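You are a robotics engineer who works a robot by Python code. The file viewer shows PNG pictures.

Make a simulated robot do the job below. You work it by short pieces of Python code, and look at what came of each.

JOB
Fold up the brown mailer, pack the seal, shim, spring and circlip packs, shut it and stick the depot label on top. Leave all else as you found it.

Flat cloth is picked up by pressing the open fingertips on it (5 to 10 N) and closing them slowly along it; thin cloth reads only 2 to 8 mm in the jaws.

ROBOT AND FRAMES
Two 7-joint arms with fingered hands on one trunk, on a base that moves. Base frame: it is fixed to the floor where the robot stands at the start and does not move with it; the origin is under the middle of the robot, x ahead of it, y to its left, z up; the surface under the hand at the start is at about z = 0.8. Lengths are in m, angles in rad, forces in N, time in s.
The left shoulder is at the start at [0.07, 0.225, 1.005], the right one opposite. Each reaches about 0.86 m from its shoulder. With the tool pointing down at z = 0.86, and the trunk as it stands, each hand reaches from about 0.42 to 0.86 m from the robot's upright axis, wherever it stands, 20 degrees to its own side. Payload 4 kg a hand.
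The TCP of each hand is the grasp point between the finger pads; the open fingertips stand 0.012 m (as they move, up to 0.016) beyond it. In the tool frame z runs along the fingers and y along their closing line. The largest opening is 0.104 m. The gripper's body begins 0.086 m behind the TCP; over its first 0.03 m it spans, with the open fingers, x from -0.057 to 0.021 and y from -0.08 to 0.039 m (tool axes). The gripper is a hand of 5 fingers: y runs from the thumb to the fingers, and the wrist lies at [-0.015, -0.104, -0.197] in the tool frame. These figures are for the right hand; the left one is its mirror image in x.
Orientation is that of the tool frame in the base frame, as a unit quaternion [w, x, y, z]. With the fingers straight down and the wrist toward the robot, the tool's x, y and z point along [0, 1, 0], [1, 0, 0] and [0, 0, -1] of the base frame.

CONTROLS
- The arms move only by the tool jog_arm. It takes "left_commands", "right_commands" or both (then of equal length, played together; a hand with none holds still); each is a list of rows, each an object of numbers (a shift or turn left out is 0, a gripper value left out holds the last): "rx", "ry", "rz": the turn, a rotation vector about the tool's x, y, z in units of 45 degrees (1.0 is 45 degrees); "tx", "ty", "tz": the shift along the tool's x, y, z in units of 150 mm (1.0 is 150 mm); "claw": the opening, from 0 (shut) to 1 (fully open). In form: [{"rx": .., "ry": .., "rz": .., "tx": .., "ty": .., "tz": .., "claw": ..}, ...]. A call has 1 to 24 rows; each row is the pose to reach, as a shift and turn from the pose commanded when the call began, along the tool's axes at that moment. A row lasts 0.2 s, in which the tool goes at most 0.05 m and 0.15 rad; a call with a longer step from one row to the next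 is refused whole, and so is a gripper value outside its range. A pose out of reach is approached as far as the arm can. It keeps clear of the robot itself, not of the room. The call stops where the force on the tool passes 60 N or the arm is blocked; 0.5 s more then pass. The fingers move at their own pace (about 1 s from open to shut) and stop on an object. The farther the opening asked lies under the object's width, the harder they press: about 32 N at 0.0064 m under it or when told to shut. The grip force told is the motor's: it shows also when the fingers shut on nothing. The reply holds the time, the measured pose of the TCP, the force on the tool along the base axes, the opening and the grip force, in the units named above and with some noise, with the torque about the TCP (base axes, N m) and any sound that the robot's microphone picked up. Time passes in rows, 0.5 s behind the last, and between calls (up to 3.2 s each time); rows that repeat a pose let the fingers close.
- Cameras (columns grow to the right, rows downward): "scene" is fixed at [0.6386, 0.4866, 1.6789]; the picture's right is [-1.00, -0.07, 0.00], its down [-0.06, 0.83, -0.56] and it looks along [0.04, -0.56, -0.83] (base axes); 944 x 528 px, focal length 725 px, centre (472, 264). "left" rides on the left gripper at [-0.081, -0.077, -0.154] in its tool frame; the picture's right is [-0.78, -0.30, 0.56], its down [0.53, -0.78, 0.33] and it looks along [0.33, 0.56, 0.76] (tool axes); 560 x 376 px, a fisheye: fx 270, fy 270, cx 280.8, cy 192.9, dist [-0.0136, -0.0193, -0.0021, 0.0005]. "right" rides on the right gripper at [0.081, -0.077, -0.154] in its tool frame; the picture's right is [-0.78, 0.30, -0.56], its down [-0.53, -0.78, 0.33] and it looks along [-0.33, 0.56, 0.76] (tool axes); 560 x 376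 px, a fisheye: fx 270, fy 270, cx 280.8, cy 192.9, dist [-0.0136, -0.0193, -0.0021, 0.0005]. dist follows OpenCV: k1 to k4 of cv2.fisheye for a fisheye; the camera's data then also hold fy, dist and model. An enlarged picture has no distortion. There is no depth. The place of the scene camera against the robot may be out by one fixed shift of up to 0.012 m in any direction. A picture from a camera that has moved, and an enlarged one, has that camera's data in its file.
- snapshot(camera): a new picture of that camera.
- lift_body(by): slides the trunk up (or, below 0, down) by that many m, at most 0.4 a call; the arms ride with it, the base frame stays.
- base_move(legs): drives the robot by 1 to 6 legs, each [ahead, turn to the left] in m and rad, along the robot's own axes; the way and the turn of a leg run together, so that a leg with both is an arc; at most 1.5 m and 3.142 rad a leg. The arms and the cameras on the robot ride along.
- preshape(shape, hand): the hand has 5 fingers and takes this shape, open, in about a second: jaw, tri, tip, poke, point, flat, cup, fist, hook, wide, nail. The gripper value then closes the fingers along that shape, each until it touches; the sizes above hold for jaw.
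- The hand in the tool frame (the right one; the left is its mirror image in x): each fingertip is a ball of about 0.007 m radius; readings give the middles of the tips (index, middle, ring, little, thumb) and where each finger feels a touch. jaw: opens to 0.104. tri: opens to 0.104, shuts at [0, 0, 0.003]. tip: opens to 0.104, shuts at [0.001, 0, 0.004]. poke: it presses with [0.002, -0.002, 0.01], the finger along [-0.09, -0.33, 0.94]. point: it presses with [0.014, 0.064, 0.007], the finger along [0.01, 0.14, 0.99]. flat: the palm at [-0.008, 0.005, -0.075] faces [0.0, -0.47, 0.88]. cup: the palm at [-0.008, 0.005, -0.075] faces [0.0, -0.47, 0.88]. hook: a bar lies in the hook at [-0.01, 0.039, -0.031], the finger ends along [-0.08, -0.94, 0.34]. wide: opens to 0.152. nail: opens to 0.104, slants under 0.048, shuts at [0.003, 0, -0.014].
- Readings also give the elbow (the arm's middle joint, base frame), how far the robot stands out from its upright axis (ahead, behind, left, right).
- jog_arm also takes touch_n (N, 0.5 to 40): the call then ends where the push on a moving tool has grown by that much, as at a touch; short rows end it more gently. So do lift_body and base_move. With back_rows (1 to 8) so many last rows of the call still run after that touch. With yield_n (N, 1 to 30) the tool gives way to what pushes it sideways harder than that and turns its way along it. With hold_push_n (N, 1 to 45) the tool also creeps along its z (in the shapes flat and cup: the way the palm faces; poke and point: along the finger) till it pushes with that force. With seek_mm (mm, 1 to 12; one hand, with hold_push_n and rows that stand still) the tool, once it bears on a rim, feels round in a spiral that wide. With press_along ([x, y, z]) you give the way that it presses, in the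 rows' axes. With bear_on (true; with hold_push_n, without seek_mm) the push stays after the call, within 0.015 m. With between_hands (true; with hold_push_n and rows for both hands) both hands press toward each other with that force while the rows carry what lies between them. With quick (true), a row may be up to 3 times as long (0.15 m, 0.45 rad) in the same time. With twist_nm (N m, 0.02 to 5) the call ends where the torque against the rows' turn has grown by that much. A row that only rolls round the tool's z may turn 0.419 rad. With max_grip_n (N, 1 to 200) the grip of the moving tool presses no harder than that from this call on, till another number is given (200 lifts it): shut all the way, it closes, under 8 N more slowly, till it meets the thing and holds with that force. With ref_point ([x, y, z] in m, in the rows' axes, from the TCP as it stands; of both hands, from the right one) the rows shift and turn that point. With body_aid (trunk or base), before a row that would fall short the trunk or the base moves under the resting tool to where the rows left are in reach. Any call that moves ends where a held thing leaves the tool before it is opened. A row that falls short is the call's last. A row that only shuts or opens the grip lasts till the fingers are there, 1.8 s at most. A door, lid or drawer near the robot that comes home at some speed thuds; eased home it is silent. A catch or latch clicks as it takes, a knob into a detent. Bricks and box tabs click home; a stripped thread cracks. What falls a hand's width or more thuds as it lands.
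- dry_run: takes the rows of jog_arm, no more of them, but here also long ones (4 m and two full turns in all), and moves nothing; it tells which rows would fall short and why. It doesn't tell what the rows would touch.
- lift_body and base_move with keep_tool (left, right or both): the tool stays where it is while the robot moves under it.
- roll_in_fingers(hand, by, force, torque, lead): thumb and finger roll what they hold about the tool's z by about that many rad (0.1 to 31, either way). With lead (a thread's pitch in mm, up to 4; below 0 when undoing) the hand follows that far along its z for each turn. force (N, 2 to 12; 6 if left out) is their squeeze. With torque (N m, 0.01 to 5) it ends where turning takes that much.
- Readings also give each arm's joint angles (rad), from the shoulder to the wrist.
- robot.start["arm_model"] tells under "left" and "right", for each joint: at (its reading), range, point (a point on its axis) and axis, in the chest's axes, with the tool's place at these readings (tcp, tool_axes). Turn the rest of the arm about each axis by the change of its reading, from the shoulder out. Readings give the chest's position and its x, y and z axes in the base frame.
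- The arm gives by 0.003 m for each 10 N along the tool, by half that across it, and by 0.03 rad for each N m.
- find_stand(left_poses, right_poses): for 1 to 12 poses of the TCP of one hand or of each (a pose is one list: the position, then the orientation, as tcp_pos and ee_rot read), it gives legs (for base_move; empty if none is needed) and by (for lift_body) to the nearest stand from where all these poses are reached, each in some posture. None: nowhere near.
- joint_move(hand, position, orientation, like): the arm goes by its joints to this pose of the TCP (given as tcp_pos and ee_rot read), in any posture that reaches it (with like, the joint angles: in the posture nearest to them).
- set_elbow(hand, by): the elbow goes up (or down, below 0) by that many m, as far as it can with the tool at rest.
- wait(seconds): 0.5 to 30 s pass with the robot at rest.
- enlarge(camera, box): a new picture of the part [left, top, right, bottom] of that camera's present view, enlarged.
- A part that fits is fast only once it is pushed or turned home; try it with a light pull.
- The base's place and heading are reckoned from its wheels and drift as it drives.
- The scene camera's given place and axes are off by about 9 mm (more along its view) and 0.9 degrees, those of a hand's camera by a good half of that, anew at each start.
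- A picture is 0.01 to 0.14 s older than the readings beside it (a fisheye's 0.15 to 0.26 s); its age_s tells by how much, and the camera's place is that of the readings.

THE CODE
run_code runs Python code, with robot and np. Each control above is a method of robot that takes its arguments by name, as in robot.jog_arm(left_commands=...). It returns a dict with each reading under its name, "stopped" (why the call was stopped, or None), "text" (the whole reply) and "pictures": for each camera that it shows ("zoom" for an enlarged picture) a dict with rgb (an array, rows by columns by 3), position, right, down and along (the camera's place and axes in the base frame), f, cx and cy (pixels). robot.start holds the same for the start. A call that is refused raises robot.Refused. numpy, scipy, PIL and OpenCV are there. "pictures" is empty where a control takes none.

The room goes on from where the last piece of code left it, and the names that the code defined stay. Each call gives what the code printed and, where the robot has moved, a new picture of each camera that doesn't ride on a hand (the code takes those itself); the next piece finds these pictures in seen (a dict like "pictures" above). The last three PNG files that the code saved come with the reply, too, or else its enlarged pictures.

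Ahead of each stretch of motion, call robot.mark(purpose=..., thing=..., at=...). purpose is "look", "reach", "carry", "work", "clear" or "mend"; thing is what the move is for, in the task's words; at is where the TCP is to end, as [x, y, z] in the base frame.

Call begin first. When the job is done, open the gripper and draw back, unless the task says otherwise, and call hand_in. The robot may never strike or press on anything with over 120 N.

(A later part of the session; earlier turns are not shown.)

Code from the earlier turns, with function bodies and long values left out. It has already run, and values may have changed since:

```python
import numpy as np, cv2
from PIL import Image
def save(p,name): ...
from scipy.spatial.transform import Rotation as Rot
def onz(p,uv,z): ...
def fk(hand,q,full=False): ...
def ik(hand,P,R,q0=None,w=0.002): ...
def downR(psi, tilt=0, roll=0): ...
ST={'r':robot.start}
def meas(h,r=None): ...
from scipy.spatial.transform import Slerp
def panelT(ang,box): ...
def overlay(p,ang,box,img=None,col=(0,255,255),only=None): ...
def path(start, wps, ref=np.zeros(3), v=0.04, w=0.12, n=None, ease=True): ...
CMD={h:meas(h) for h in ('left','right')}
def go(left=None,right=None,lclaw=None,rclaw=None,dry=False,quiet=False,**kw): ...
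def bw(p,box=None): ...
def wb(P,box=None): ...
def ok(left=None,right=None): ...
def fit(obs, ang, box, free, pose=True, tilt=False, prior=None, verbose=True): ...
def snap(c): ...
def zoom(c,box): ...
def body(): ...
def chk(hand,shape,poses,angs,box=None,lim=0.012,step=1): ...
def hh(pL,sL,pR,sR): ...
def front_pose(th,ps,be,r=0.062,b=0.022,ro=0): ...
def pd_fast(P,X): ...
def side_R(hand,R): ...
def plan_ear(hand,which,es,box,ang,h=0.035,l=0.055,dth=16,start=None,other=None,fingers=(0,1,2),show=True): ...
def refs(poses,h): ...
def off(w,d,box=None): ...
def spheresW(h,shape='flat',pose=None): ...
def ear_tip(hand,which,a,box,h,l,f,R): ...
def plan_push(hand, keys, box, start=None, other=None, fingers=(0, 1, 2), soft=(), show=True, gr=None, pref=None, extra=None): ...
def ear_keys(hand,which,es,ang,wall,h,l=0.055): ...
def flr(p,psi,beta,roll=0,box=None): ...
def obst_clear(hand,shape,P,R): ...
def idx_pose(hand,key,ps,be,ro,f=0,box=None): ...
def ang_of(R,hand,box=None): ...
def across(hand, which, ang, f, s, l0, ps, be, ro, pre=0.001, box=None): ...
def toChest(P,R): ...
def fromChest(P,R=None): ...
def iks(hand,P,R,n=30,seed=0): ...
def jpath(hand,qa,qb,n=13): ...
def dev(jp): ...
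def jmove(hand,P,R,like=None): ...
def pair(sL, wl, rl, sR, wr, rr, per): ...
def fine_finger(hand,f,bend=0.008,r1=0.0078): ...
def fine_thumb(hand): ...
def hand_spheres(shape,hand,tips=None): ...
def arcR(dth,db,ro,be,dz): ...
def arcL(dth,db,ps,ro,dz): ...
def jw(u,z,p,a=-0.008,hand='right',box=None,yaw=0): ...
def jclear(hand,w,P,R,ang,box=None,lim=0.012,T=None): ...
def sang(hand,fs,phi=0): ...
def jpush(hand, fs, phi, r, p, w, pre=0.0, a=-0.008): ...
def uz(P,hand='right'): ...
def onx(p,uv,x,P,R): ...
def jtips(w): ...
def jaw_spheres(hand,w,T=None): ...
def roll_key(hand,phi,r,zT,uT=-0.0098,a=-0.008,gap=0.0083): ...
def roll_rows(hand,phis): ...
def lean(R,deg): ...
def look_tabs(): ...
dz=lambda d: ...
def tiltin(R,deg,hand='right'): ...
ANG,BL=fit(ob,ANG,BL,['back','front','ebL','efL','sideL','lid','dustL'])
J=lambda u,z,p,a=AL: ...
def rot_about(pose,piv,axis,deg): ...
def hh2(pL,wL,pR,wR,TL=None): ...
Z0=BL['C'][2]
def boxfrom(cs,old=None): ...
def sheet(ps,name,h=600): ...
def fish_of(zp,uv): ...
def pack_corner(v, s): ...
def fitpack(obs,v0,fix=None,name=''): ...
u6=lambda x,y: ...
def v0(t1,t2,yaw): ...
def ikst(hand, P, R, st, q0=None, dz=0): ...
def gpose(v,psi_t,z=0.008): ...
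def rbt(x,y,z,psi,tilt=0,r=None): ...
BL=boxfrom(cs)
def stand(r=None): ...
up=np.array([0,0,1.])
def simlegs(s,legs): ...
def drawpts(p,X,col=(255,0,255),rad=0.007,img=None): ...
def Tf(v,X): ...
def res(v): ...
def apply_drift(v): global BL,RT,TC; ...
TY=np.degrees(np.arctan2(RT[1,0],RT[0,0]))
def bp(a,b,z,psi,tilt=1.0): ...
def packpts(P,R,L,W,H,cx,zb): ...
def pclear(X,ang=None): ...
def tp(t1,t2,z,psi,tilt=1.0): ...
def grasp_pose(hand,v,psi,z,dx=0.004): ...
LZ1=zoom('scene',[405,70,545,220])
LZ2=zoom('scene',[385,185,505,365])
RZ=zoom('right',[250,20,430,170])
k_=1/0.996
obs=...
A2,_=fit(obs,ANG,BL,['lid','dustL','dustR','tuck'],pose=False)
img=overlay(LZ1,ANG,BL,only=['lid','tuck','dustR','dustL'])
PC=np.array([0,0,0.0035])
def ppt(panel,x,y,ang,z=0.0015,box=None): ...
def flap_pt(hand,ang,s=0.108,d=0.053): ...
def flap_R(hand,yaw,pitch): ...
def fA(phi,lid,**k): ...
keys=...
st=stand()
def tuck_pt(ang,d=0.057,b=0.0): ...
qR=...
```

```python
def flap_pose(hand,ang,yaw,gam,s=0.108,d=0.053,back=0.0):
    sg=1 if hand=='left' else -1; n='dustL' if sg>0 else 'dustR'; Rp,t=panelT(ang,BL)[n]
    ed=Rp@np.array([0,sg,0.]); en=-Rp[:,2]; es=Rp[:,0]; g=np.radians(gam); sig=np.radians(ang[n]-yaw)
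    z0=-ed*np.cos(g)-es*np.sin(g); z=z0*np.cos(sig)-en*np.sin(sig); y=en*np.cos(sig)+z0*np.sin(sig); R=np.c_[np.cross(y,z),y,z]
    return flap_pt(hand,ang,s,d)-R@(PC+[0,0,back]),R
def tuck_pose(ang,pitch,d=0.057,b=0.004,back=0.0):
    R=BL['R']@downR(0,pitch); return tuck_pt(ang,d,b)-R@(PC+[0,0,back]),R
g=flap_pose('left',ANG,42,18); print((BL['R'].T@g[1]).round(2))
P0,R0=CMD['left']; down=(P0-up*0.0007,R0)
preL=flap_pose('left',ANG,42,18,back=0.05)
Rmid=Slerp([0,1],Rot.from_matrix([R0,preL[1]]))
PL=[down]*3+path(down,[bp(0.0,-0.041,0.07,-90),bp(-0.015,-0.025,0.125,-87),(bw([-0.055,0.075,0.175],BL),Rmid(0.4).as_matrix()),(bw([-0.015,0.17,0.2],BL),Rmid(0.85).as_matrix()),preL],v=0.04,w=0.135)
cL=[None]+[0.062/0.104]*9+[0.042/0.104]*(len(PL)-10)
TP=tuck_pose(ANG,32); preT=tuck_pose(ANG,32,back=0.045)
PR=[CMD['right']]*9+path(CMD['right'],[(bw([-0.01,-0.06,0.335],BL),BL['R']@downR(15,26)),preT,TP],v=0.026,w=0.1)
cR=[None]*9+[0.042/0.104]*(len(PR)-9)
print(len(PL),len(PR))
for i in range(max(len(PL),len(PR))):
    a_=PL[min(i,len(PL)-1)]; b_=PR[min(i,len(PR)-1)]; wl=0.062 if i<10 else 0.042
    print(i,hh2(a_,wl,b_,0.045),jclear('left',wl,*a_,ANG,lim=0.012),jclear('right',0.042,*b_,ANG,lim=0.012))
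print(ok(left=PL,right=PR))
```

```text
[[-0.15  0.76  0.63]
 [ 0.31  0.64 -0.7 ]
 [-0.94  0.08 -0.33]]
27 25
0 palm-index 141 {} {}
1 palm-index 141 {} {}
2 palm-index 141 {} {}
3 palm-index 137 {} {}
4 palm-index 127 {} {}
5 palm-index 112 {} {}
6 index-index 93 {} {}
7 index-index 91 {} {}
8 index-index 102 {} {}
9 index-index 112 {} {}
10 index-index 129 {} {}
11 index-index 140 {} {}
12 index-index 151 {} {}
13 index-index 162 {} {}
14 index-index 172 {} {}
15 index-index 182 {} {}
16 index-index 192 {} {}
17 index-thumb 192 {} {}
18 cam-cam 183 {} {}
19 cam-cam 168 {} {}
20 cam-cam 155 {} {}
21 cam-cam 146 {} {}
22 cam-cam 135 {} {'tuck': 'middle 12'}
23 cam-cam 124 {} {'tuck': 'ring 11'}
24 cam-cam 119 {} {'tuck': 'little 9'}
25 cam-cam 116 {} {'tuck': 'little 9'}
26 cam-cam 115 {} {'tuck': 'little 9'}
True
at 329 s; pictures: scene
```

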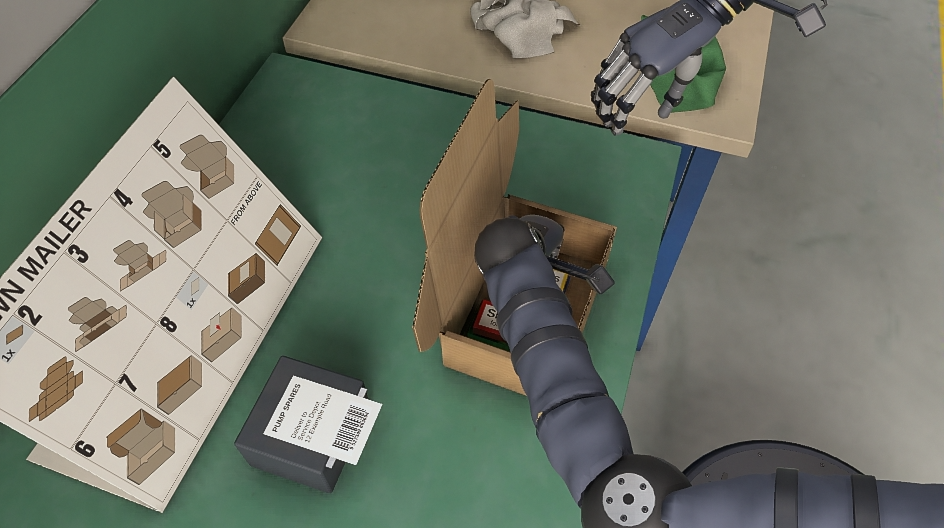

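```python
robot.mark(purpose='reach',thing='mailer: tuck and left dust flap',at=[float(x) for x in PR[-1][0]])
r=go(left=PL,right=PR,lclaw=cL,rclaw=cR)
print(wb(r['left_elbow'],BL),wb(r['right_elbow'],BL))
sheet([snap('left'),snap('right')],'a.png',620); save(zoom('scene',[360,40,680,400]),'b.png')
```

```text
t 336.4 stopped: None
  left tcp [0.6873 0.1372 1.0103] F [0.4, -0.4, 0.0] T [0.01, 0.01, -0.01] w 0.0426 gf 0.1 err [ 0.4 -0.9  0.1] rot [-0.  -0.   0.2] q [ 0.18  0.5  -0.21  2.1   0.12 -0.82  1.73]
  right tcp [ 0.6737 -0.0615  1.0939] F [0.1, 0.3, 0.5] T [-0.02, -0.02, -0.03] w 0.0416 gf 0.1 err [ 0.9 -0.3  0.7] rot [-0.1  0.1  0.2] q [ 1.76  0.32 -1.78  1.69  0.5  -1.24  1.62]
  > left joints allow a turn about the tool's z of: [5.76, -2.094]
  > right joints allow a turn about the tool's z of: [2.269, -1.047]
[-0.4009  0.4055  0.114 ] [-0.2038 -0.296   0.4517]
at 336 s; pictures: scene, a.png, b.png
```

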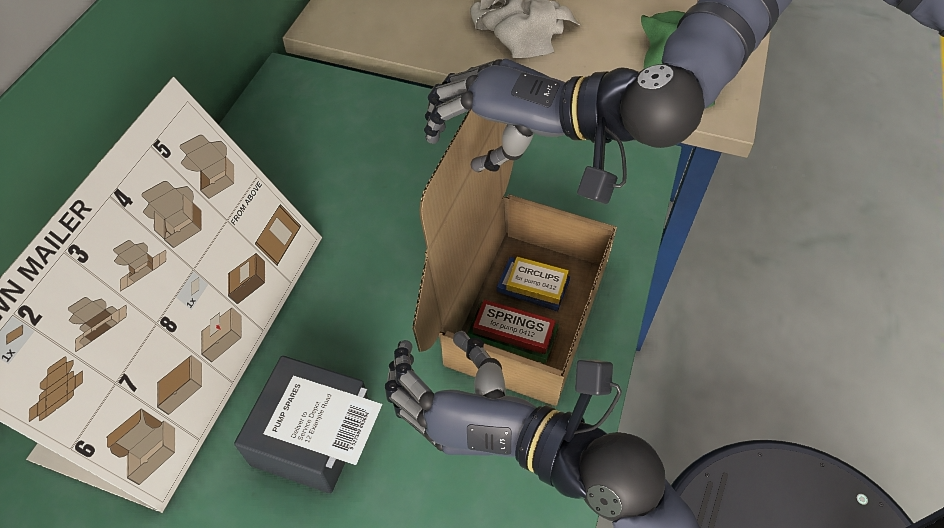

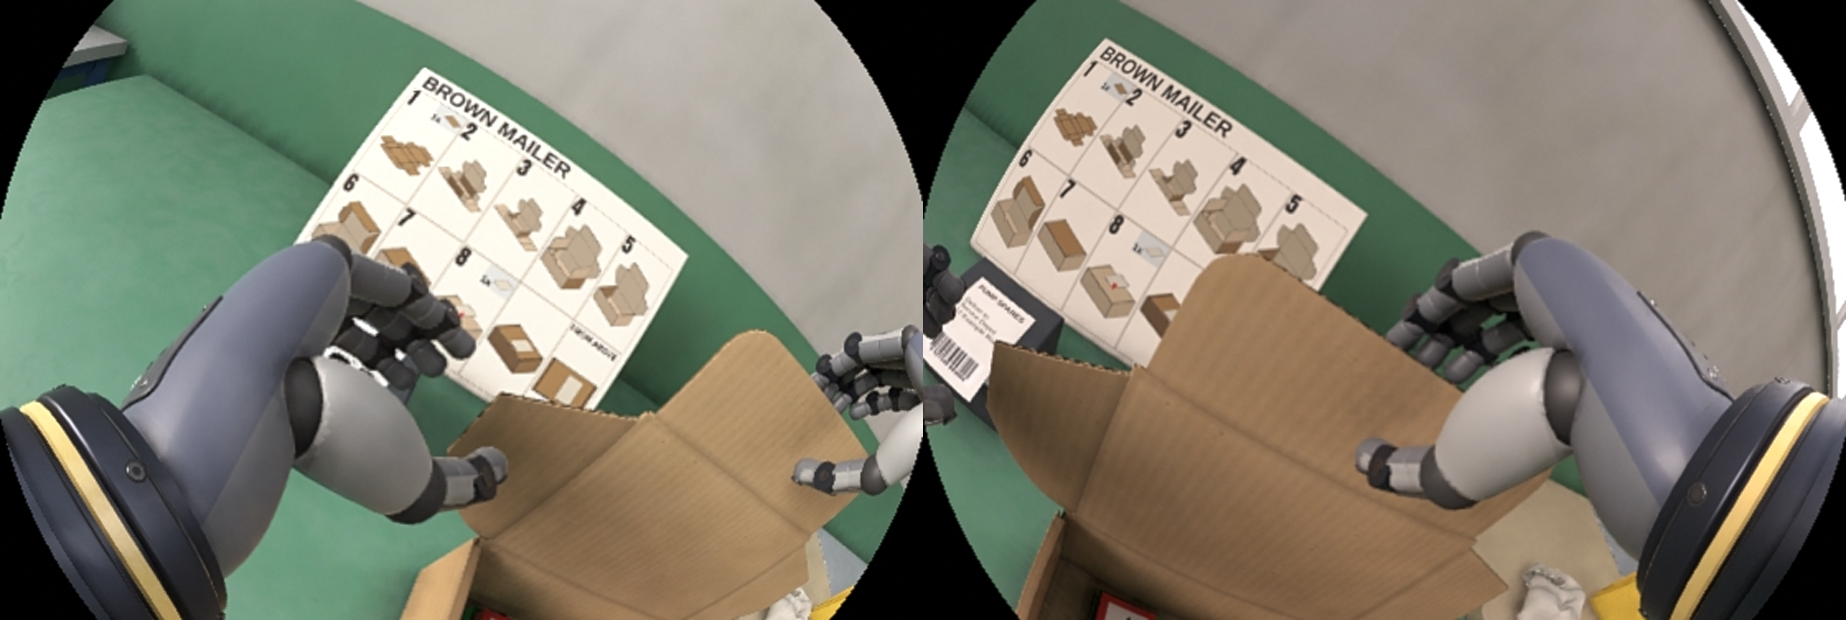

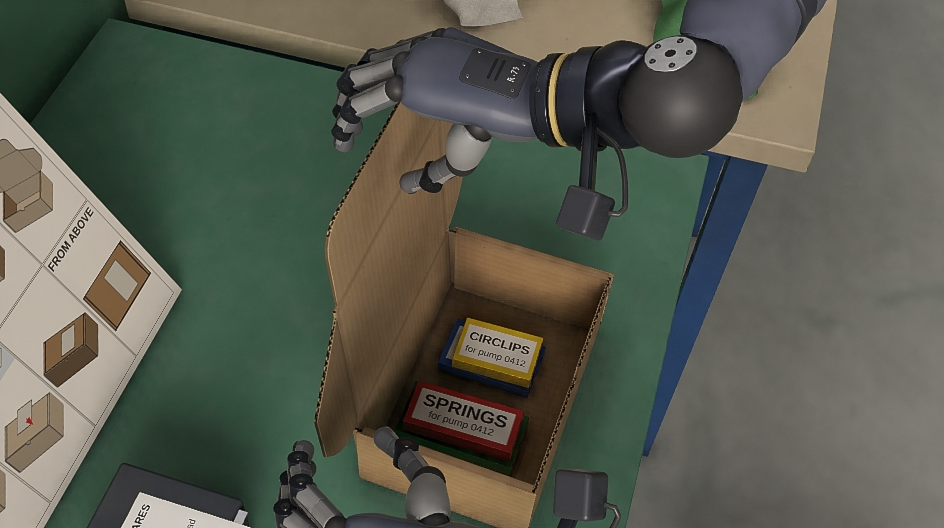

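```python
SHZ=zoom('left',[265,135,385,265])
def tk(phi,lid,pitch,dz=0):
    P,R=tuck_pose({**ANG,'tuck':phi,'lid':lid},pitch); return P-up*dz,R
PR=[CMD['right']]*2+[tk(5,-6,34,0.0005),tk(12,-6,38,0.001),tk(20,-6,42,0.0015),tk(28,-6,46,0.002),tk(35,-6,49,0.002)]
robot.mark(purpose='work',thing='mailer: crease the tuck',at=[float(x) for x in tk(90,-4,66)[0]])
r=go(right=PR,rclaw=0,max_grip_n=16)
A={**ANG,'tuck':35,'lid':-6}
p=zoom('scene',[390,60,570,280]); q=zoom('left',[370,160,550,340])
Image.fromarray(np.hstack([overlay(p,A,BL,only=['lid','tuck','dustL','dustR','sideR']),cv2.resize(overlay(q,A,BL,only=['lid','tuck']),(528,528))])).save('a.png'); save(SHZ,'b.png')
```

```text
t 339.2 stopped: None
  right tcp [ 0.6391 -0.0475  1.087 ] F [-0.9, 0.7, 5.6] T [0.0, 0.22, 0.05] w 0.0021 gf 16.1 err [-1.   2.8  3.3] rot [-0.1  0.   0.5] q [ 1.69  0.34 -1.88  1.91  0.06 -1.46  1.86]
  > right_touch: [[0.0087, 0.0095, -0.0158], [-0.01, -0.0016, -0.0007], [-0.0272, -0.0017, -0.0021], -, [0.0, -0.0063, 0.0051]]
  > right joints allow a turn about the tool's z of: [1.396, -3.491]
at 339 s; pictures: scene, a.png, b.png
```

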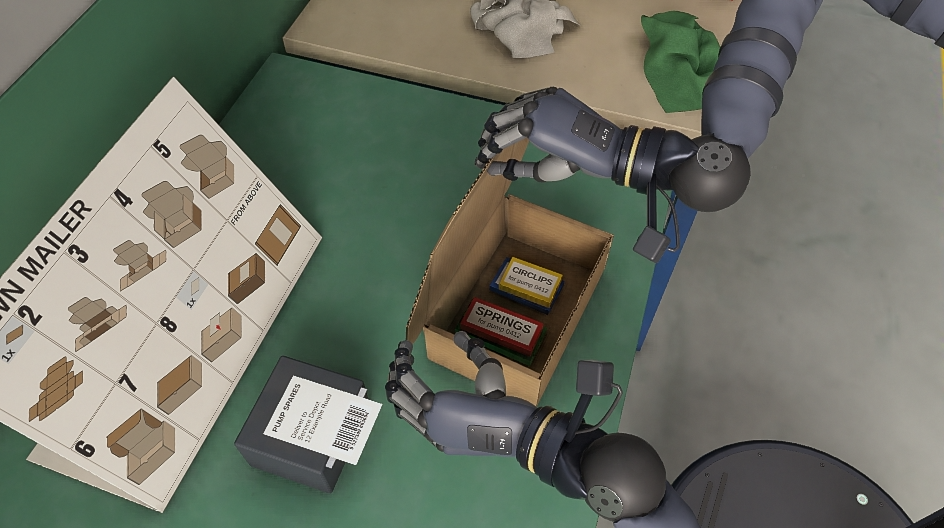

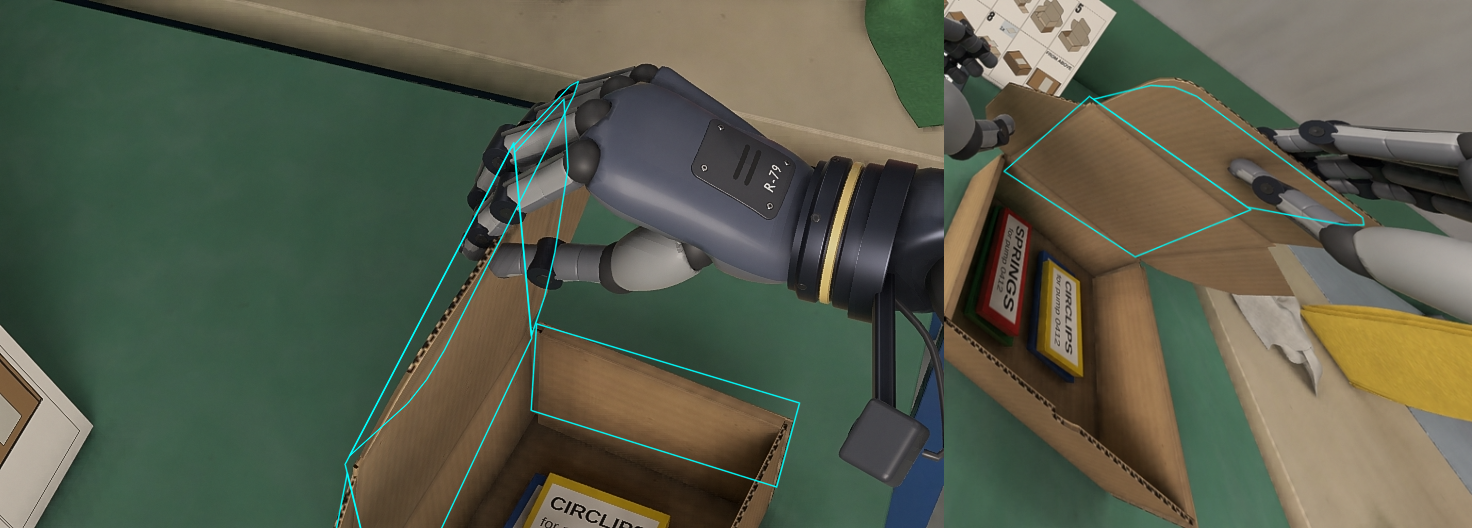

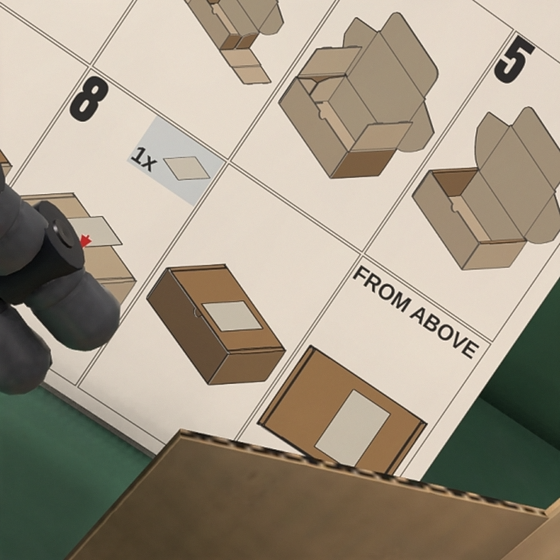

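```python
pa=zoom('scene',[490,180,630,270]); pb=zoom('scene',[390,290,570,415]); pc=zoom('scene',[395,140,535,345])
save(pa,'a.png'); save(pb,'b.png'); save(pc,'c.png')
print(r['left_force'],r.get('left_touch'))
```

```text
[0.0, -0.6, 0.8] None
at 339 s; pictures: a.png, b.png, c.png
```

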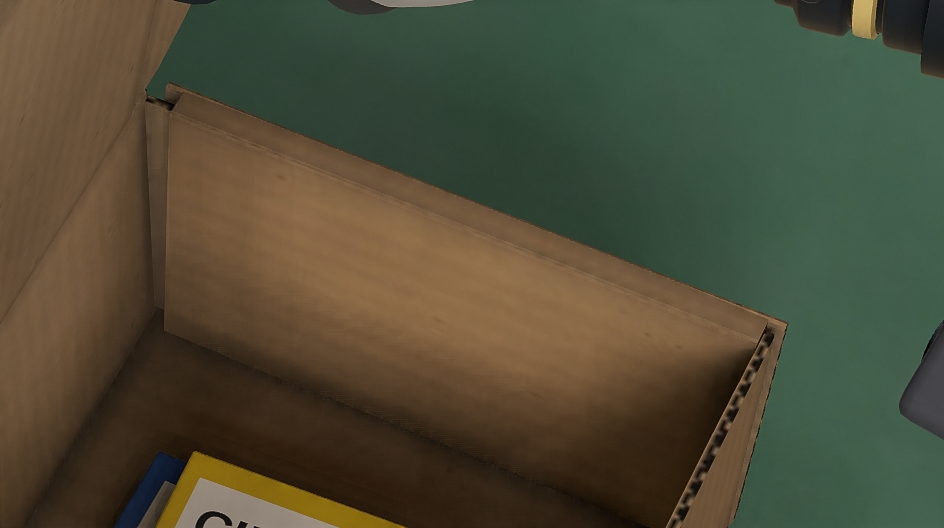

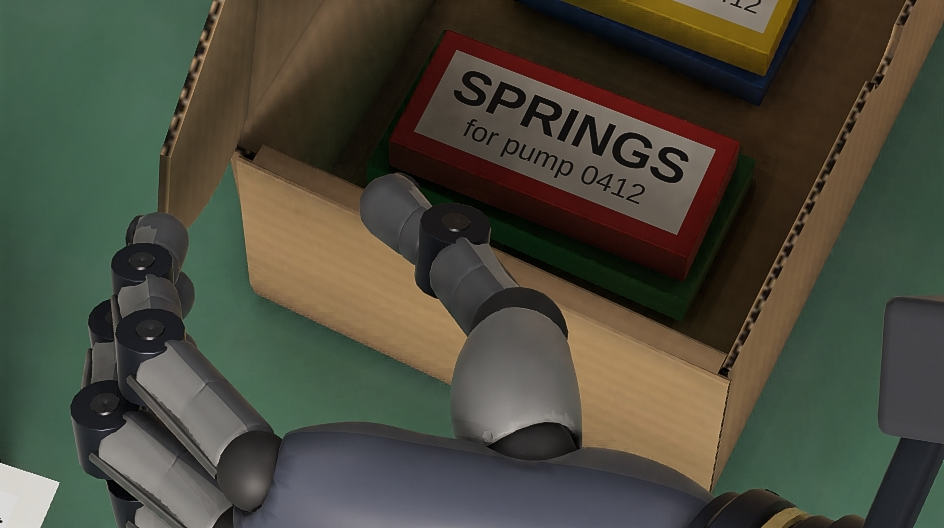

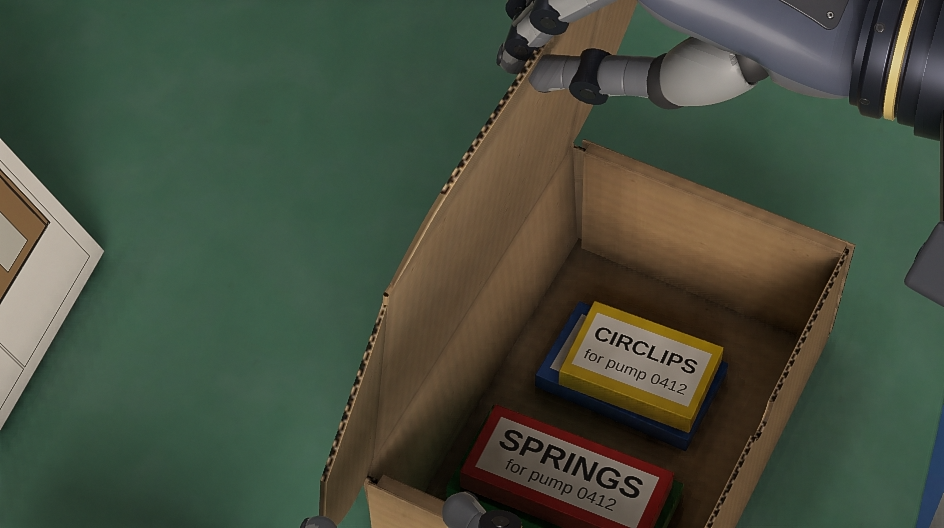

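```python
BLp=BL
cs={'RB':onz(pa,(167,84),Z0+0.0855),'RF':onz(pa,(787,325),Z0+0.0855),'LB':onz(pb,(233,159),Z0+0.0855),'LF':onz(pb,(729,381),Z0+0.0855)}
BL=boxfrom(cs)
obs=[(pc,'lid',(0.3113*k_,0.1076*k_,0.0015),(386,294)),(pc,'dustL',(0.2779*k_,0.1813*k_,0.0015),(324,481)),(pb,'dustL',(0.2779*k_,0.1813*k_,0.0015),(165,155)),(pc,'tuck',(0.3884*k_,0.0817*k_,0.0015),(455,172))]
A2,_=fit(obs,{**ANG,'tuck':20},BL,['lid','dustL','tuck'],pose=False)
P,R=meas('right'); c_=P+R@PC; Rp,t=panelT(A2,BL)['tuck']; print('pinch in tuck frame',Rp.T@(c_-t)-[0.3113,0,0.0015]); print((BL['R'].T@R).round(2))
Image.fromarray(overlay(pc,A2,BL,only=['lid','tuck','dustL','dustR','sideR'])).save('a.png')
print(jclear('left',0.042,*meas('left'),A2,lim=0.03))
```

```text
box [ 0.5918 -0.0312] -24.19 table [0.1621 0.3862 0.    ] {'RB': array([  78.1, -119.2]), 'RF': array([ -78.7, -119.5]), 'LB': array([ 79. , 120.1]), 'LF': array([-78.4, 118.6])}
fit [ 3.8854  9.8798 14.5915] ['lid', 'dustL', 'tuck'] res mm [0.9 0.1 0.1 6. ] table [0.1621 0.3862 0.    ]
pinch in tuck frame [ 0.0528  0.0048 -0.0018]
[[-0.11  0.65  0.75]
 [ 0.99  0.07  0.08]
 [-0.    0.75 -0.66]]
{}
at 339 s; pictures: a.png
```

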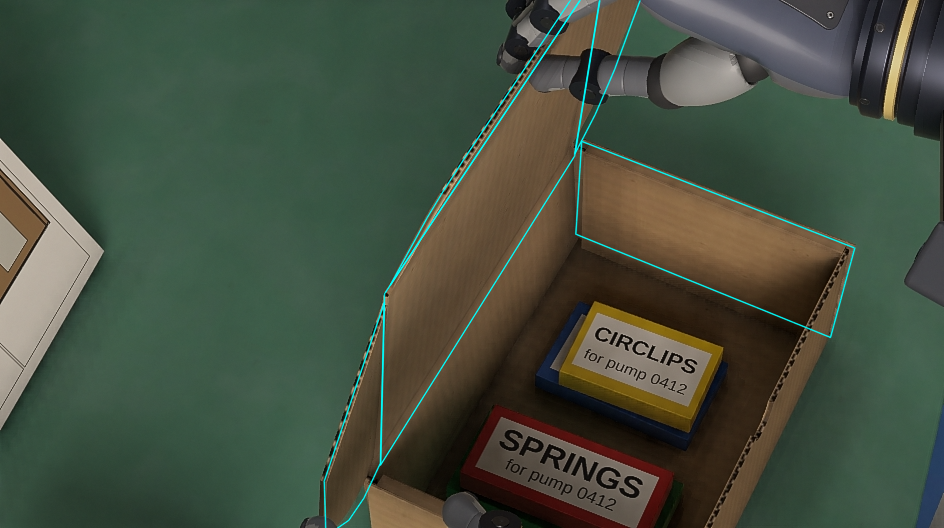

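```python
ANG.update({k:float(A2[k]) for k in ('lid','dustL','tuck')})
bpin=wb(c_,BL)[1]; print(bpin,wb(CMD['right'][0]+CMD['right'][1]@PC,BL),wb(c_,BL))
def tk2(phi,lid,pitch,dz=0,d=0.0525):
    R=BL['R']@downR(4,pitch); return tuck_pt({**ANG,'tuck':phi,'lid':lid},d,bpin-0.001)-R@PC-up*dz,R
keys2=[(27,1.5,50,0.002),(36,0,52,0.002),(46,-1,55,0.0015),(56,-2,58,0.001),(66,-2,61,0.001),(76,-2,64,0.001),(85,-2,67,0.001),(91,-2,69,0.001),(93,-2,70,0.001)]
PR=[tk2(*k) for k in keys2]
for P,R in PR: print(wb(P+R@PC,BL).round(4))
if ok(right=PR):
    r=go(right=PR,rclaw=0,max_grip_n=18)
A={**ANG,'tuck':93,'lid':-2}
p=zoom('scene',[390,100,630,380]); q=zoom('left',[370,160,550,340])
Image.fromarray(np.hstack([overlay(p,A,BL,only=['lid','tuck','dustL','dustR','sideR']),cv2.resize(overlay(q,A,BL,only=['lid','tuck']),(528,528))])).save('a.png')
```

```text
0.004831797362580664 [0.0546 0.0027 0.2821] [0.0525 0.0048 0.2854]
[0.0487 0.0038 0.2792]
[0.0469 0.0038 0.2756]
[0.0432 0.0038 0.2707]
[0.0405 0.0038 0.2649]
[0.0358 0.0038 0.2571]
[0.0325 0.0038 0.2485]
[0.0309 0.0038 0.2405]
[0.0305 0.0038 0.235 ]
[0.0305 0.0038 0.2332]
t 341.5 stopped: None
  right tcp [ 0.6165 -0.0361  1.0386] F [-1.8, -0.3, 9.0] T [-0.3, -0.15, -0.02] w 0.0019 gf 17.7 err [-1.5  3.   4.9] rot [-0.4 -0.7  0.2] q [ 1.47  0.23 -2.08  1.81 -0.5  -1.77  2.02]
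  > right_touch: [[0.0059, -0.0013, 0.0038], [-0.0128, 0.0002, 0.0078], [-0.0274, -0.002, 0.0019], -, [-0.001, -0.0047, 0.0015]]
  > right joints allow a turn about the tool's z of: [1.92, -2.269]
at 341 s; pictures: scene, a.png
```

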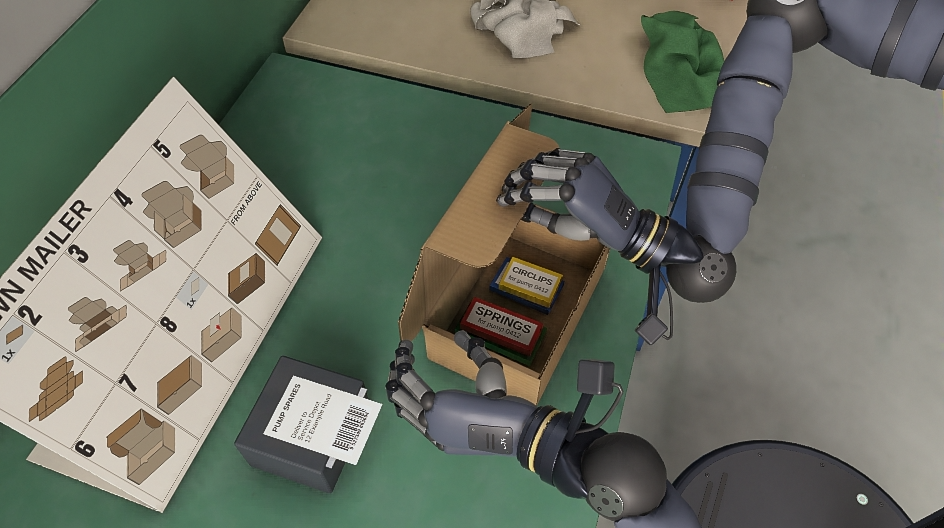

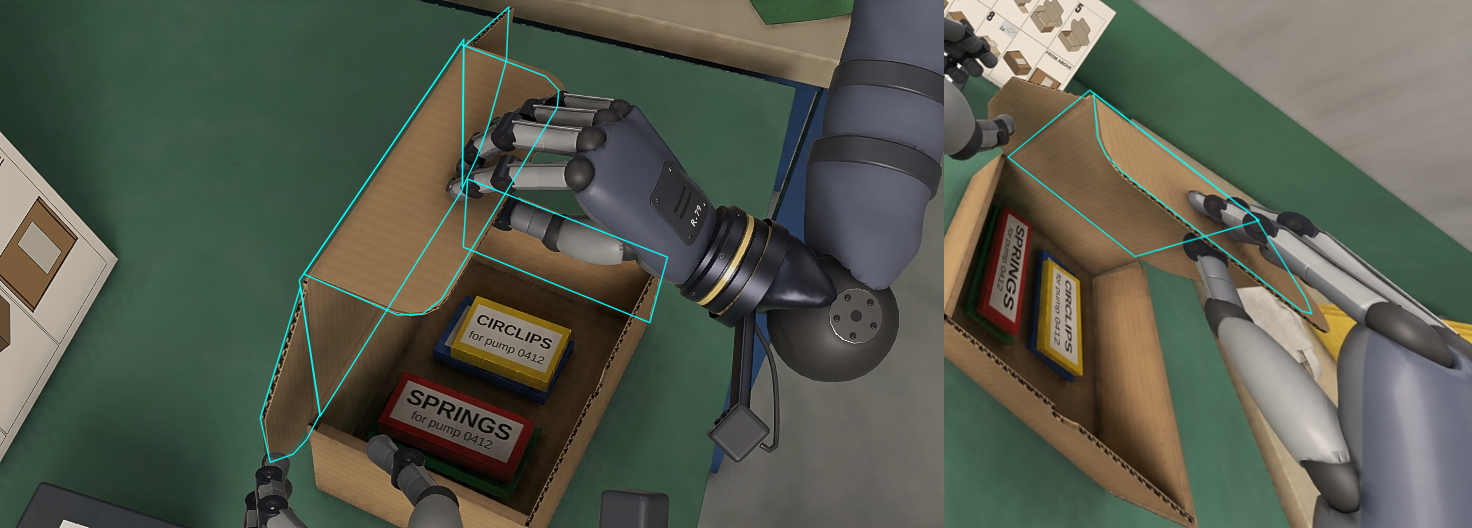

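```python
ANG.update(tuck=47,lid=-4)
def tk3(phi,pitch,back=0,db=0):
    R=BL['R']@downR(4,pitch); return tuck_pt({**ANG,'tuck':phi},0.056,bpin+db)-R@(PC+[0,0,back]),R
preR=flap_pose('right',ANG,20,18,back=0.05)
Rm=Slerp([0,1],Rot.from_matrix([tk3(55,62)[1],preR[1]]))
PR=path(CMD['right'],[tk3(75,67),tk3(56,62,0.012),tk3(54,60,0.05,-0.015),(bw([-0.02,-0.12,0.285],BL),Rm(0.4).as_matrix()),(bw([0.045,-0.205,0.235],BL),Rm(0.85).as_matrix()),preR],v=0.03,w=0.125)
print(len(PR))
for i,b_ in enumerate(PR):
    print(i,hh2(CMD['left'],0.042,b_,0.042),jclear('right',0.042,*b_,ANG,lim=0.012))
print(ok(right=PR))
```

```text
18
0 wrist-cam 104 {'tuck': 'middle 4'}
1 wrist-cam 102 {'tuck': 'ring -7'}
2 wrist-cam 103 {'tuck': 'index 5'}
3 wrist-cam 114 {}
4 cam-cam 133 {}
5 cam-cam 162 {}
6 cam-cam 198 {}
7 cam-cam 235 {}
8 cam-cam 269 {}
9 thumb-thumb 288 {}
10 thumb-thumb 304 {}
11 thumb-thumb 320 {}
12 thumb-thumb 334 {}
13 thumb-thumb 345 {}
14 thumb-thumb 352 {}
15 thumb-thumb 354 {}
16 thumb-thumb 355 {}
17 thumb-thumb 355 {}
True
at 341 s; pictures: scene
```

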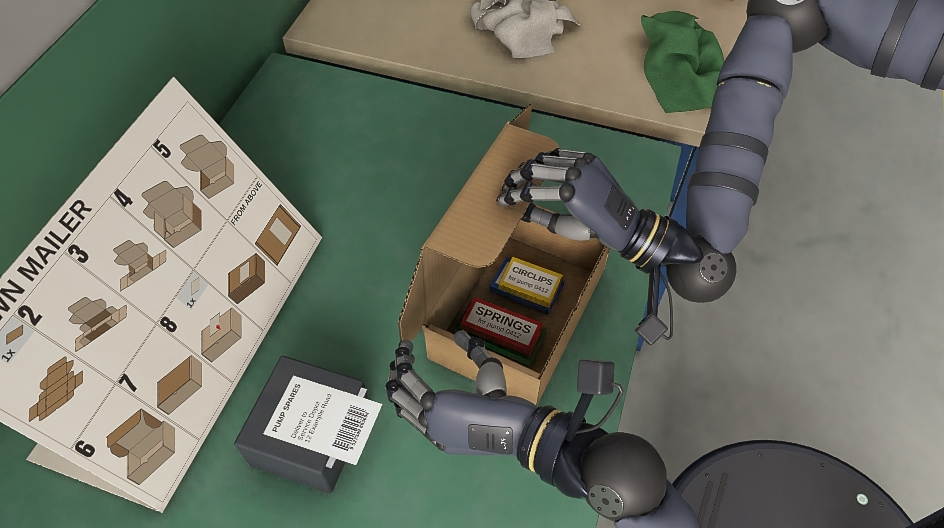

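```python
robot.mark(purpose='reach',thing='mailer: right dust flap',at=[float(x) for x in PR[-1][0]])
r=go(right=[CMD['right']]+PR,rclaw=0.042/0.104)
print(wb(r['left_elbow'],BL),wb(r['right_elbow'],BL))
pa=zoom('scene',[490,180,630,270]); pb=zoom('scene',[390,290,570,415]); pc=zoom('scene',[390,70,590,350])
sheet([pa,pb],'a.png',528); Image.fromarray(overlay(pc,ANG,BL,only=['lid','tuck','dustL','dustR','sideR','sideL'])).resize((1416,792)).save('b.png')
```

```text
t 348.0 stopped: None
  right tcp [ 0.5682 -0.2494  1.0086] F [-0.5, 0.1, -0.4] T [0.03, -0.04, 0.0] w 0.0426 gf 0.1 err [-0.6 -0.  -0.1] rot [ 0.2 -0.1  0.2] q [ 1.08  1.1  -1.38  1.74 -0.15 -0.12  2.83]
  > right joints allow a turn about the tool's z of: [0.698, -2.618]
[-0.4522  0.353   0.113 ] [-0.3397 -0.5299  0.3215]
at 348 s; pictures: scene, a.png, b.png
```

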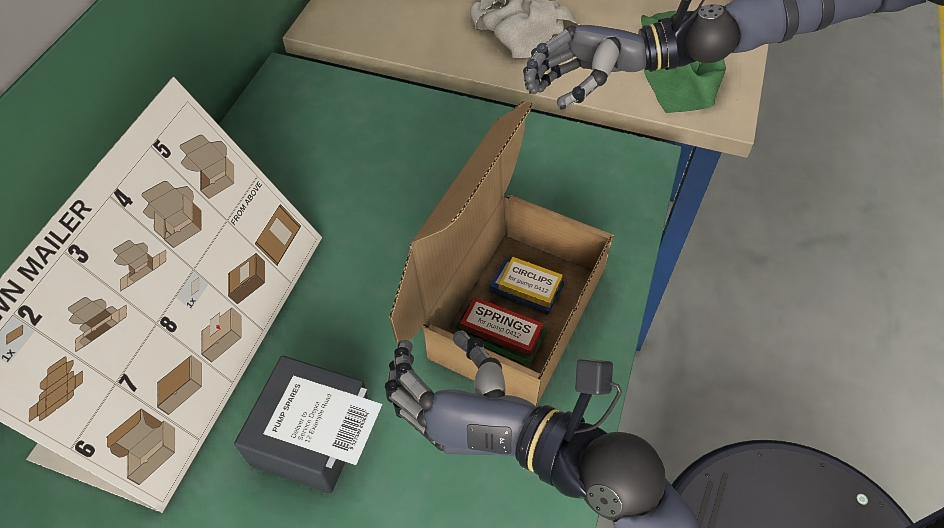

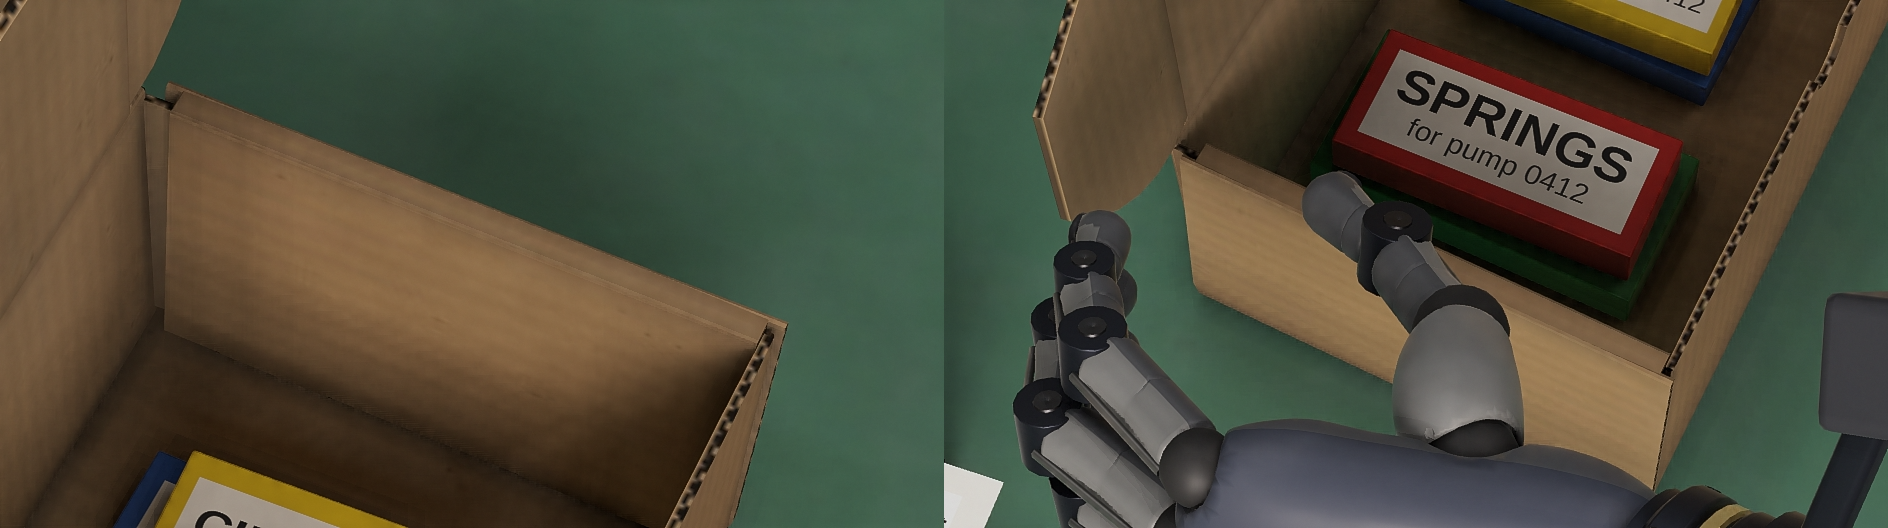

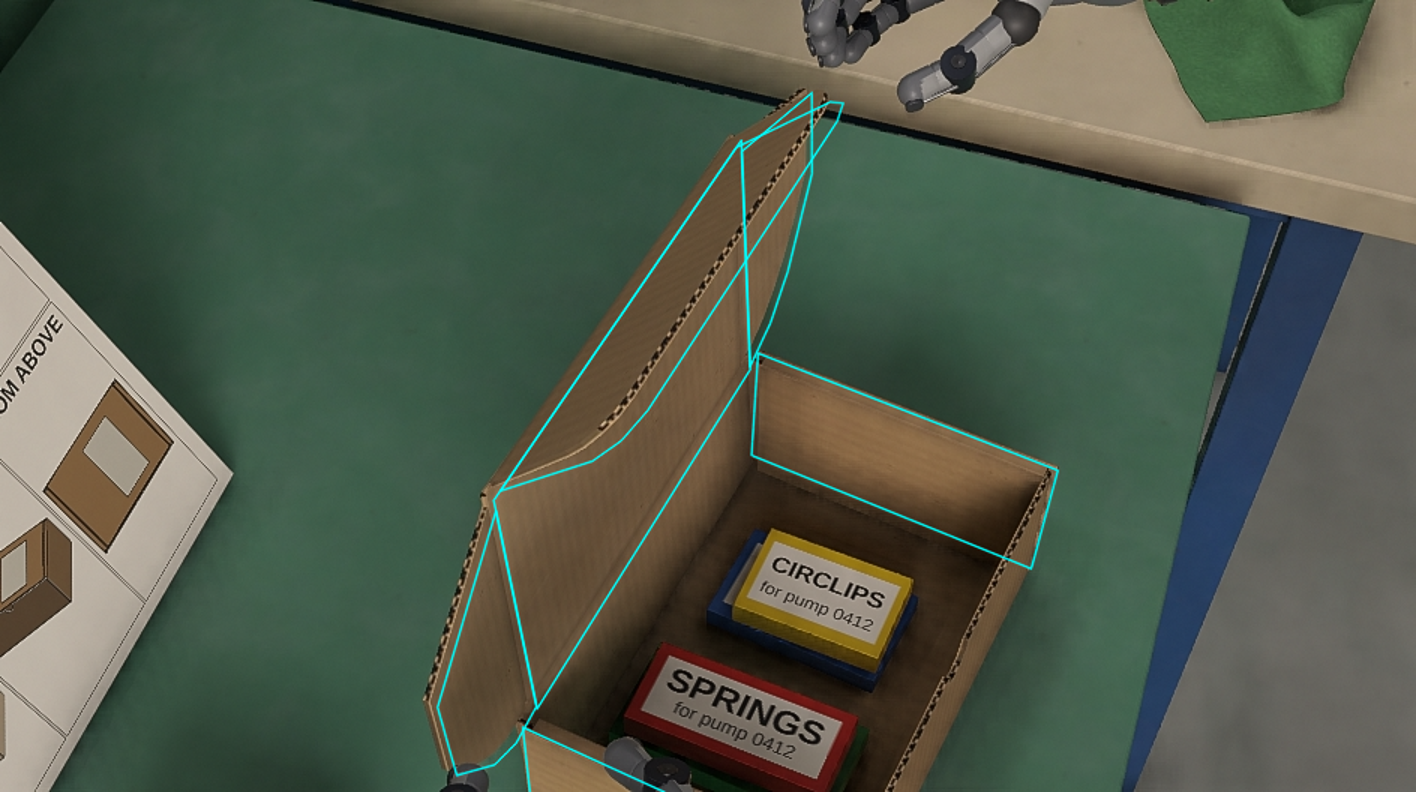

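```python
q15=lambda x,y:((x+0.5)/1.5-0.5,(y+0.5)/1.5-0.5)
obs=[(pc,'lid',(0.3113*k_,0.1076*k_,0.0015),q15(485,493)),(pc,'dustL',(0.2779*k_,0.1813*k_,0.0015),q15(428,700)),(pb,'dustL',(0.2779*k_,0.1813*k_,0.0015),(1039-944,117)),(pc,'lid',(0.3113*k_,-0.1076*k_,0.0015),q15(732,137)),(pc,'dustR',(0.2779*k_,-0.1813*k_,0.0015),q15(803,90)),(pc,'tuck',(0.3884*k_,0.0817*k_,0.0015),q15(625,399))]
A2,_=fit(obs,ANG,BL,['lid','dustL','dustR','tuck'],pose=False); ANG.update({k:float(A2[k]) for k in ('lid','dustL','dustR','tuck')})
def FP(hand,phi,lid,yaw,gam,dz=0,**k):
    P,R=flap_pose(hand,{**ANG,'dustL':phi,'dustR':phi,'lid':lid},yaw,gam,**k); return P-up*dz,R
gL=FP('left',ANG['dustL'],ANG['lid'],26,18); gR=FP('right',ANG['dustR'],ANG['lid'],18,18)
AL_=path(CMD['left'],[FP('left',ANG['dustL'],ANG['lid'],30,18,back=0.035),gL],n=8); AR_=path(CMD['right'],[FP('right',ANG['dustR'],ANG['lid'],19,18,back=0.035),gR],n=8)
for a_,b_ in zip(AL_,AR_): print(jclear('left',0.042,*a_,ANG,lim=0.014),jclear('right',0.042,*b_,ANG,lim=0.014))
FK=[(14,7,-6.3,32,26),(22,17,-6,39,35),(32,29,-5.5,46,43),(43,42,-5,52,50),(55,55,-4.5,58,57),(67,67,-4,62,62),(79,79,-3,65,65),(90,90,-2,67,67),(98,98,-1,68,68)]
FL_=[FP('left',k[0],k[2],k[3],18,0.003) for k in FK]; FR_=[FP('right',k[1],k[2],k[4],18,0.003) for k in FK]
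GK=[(4,20),(12,25),(21,30),(30,35),(38,40)]
GL_=[FP('left',98,l,68,g_,0.003) for l,g_ in GK]; GR_=[FP('right',98,l,68,g_,0.003) for l,g_ in GK]
for (l,g_),a_,b_ in zip(GK,GL_,GR_): print(l,hh2(a_,0.004,b_,0.004),jclear('left',0.004,*a_,fA(98,l),lim=0.014),wb(a_[0]+a_[1]@np.array([0.015,-0.104,-0.197]),BL).round(3))
print(ok(left=AL_+FL_+GL_,right=AR_+FR_+GR_))
```

```text
fit [-5.7698  9.445  -0.9364 45.3003] ['lid', 'dustL', 'dustR', 'tuck'] res mm [1.5 1.  0.6 0.3 0.  1. ] table [0.1621 0.3862 0.    ]
{} {}
{} {}
{} {}
{} {}
{} {}
{} {}
{} {}
{} {}
4 wrist-wrist 56 {'dustL': 'thumb -5'} [-0.203  0.08   0.234]
12 wrist-wrist 58 {'dustL': 'thumb -5'} [-0.219  0.081  0.213]
21 wrist-wrist 60 {'dustL': 'thumb -5'} [-0.235  0.082  0.185]
30 wrist-wrist 63 {'dustL': 'thumb -4', 'sideL': 'little 13', 'stripL': 'little 13', 'inL': 'little 13'} [-0.247  0.083  0.154]
38 wrist-wrist 66 {'dustL': 'thumb -4', 'efL': 'little 2', 'sideL': 'little -3', 'stripL': 'little -3', 'inL': 'little -2'} [-0.256  0.085  0.128]
True
at 348 s; pictures: scene
```

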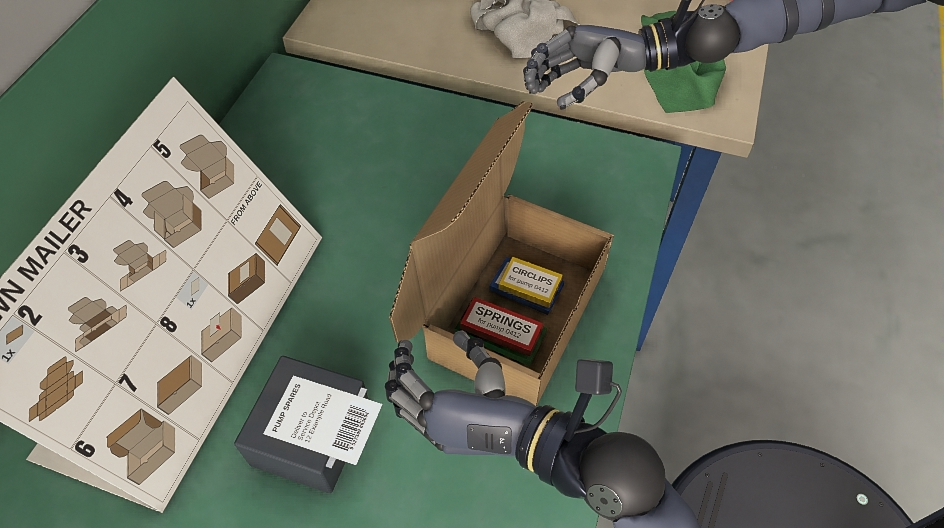

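```python
SD=dict(s=0.111,d=0.053)
gL=FP('left',ANG['dustL'],ANG['lid'],24,18,**SD); gR=FP('right',ANG['dustR'],ANG['lid'],16,18,**SD)
AL_=path(CMD['left'],[FP('left',ANG['dustL'],ANG['lid'],29,18,back=0.035,**SD),gL],n=7); AR_=path(CMD['right'],[FP('right',ANG['dustR'],ANG['lid'],18,18,back=0.035,**SD),gR],n=7)
n=len(AL_); m=len(AR_); print(n,m)
robot.mark(purpose='reach',thing='mailer: dust flaps',at=[float(x) for x in gL[0]])
r=go(left=AL_+[gL]*4+[(gL[0]-up*0.002,gL[1]),(gL[0]-up*0.003,gL[1])],right=AR_+[gR]*(4+n-m)+[(gR[0]-up*0.002,gR[1]),(gR[0]-up*0.003,gR[1])],lclaw=[None]*(n+1)+[0]*5,rclaw=[None]*(n+1)+[0]*5,max_grip_n=13)
pc=zoom('scene',[370,50,640,400]); Image.fromarray(overlay(pc,ANG,BL,only=['lid','tuck','dustL','dustR','sideR','sideL'])).resize((1416,792)).save('b.png')
sheet([zoom('left',[215,130,385,300]),zoom('right',[175,130,345,300])],'a.png',620)
```

```text
7 7
t 352.8 stopped: None
  left tcp [0.7284 0.083  0.9965] F [-0.5, 0.5, 3.1] T [-0.01, -0.05, -0.05] w 0.0006 gf 12.7 err [-2.1 -2.1  2.7] rot [-0.2 -0.2 -0. ] q [ 0.58  0.74 -0.58  1.67  0.98 -0.49  1.3 ]
  right tcp [ 0.6061 -0.2158  0.994 ] F [-0.4, 0.4, 3.1] T [0.04, 0.05, 0.09] w 0.0 gf 13.1 err [0.4 1.2 1.3] rot [0.2 0.2 0.1] q [ 1.18  0.96 -1.5   1.62  0.2  -0.08  2.54]
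  > left_touch: [[-0.0057, -0.0021, 0.0023], [0.0116, -0.002, 0.0021], [0.0276, -0.0013, -0.0008], -, [0.0002, -0.0047, 0.0029]]
  > right_touch: [[0.0059, -0.0003, -0.0118], [-0.0101, -0.003, 0.0017], [-0.0276, -0.0018, -0.0013], -, [0.0005, -0.0053, 0.0037]]
  > left joints allow a turn about the tool's z of: [0.175, -2.793]
  > right joints allow a turn about the tool's z of: [0.698, -1.92]
at 353 s; pictures: scene, b.png, a.png
```

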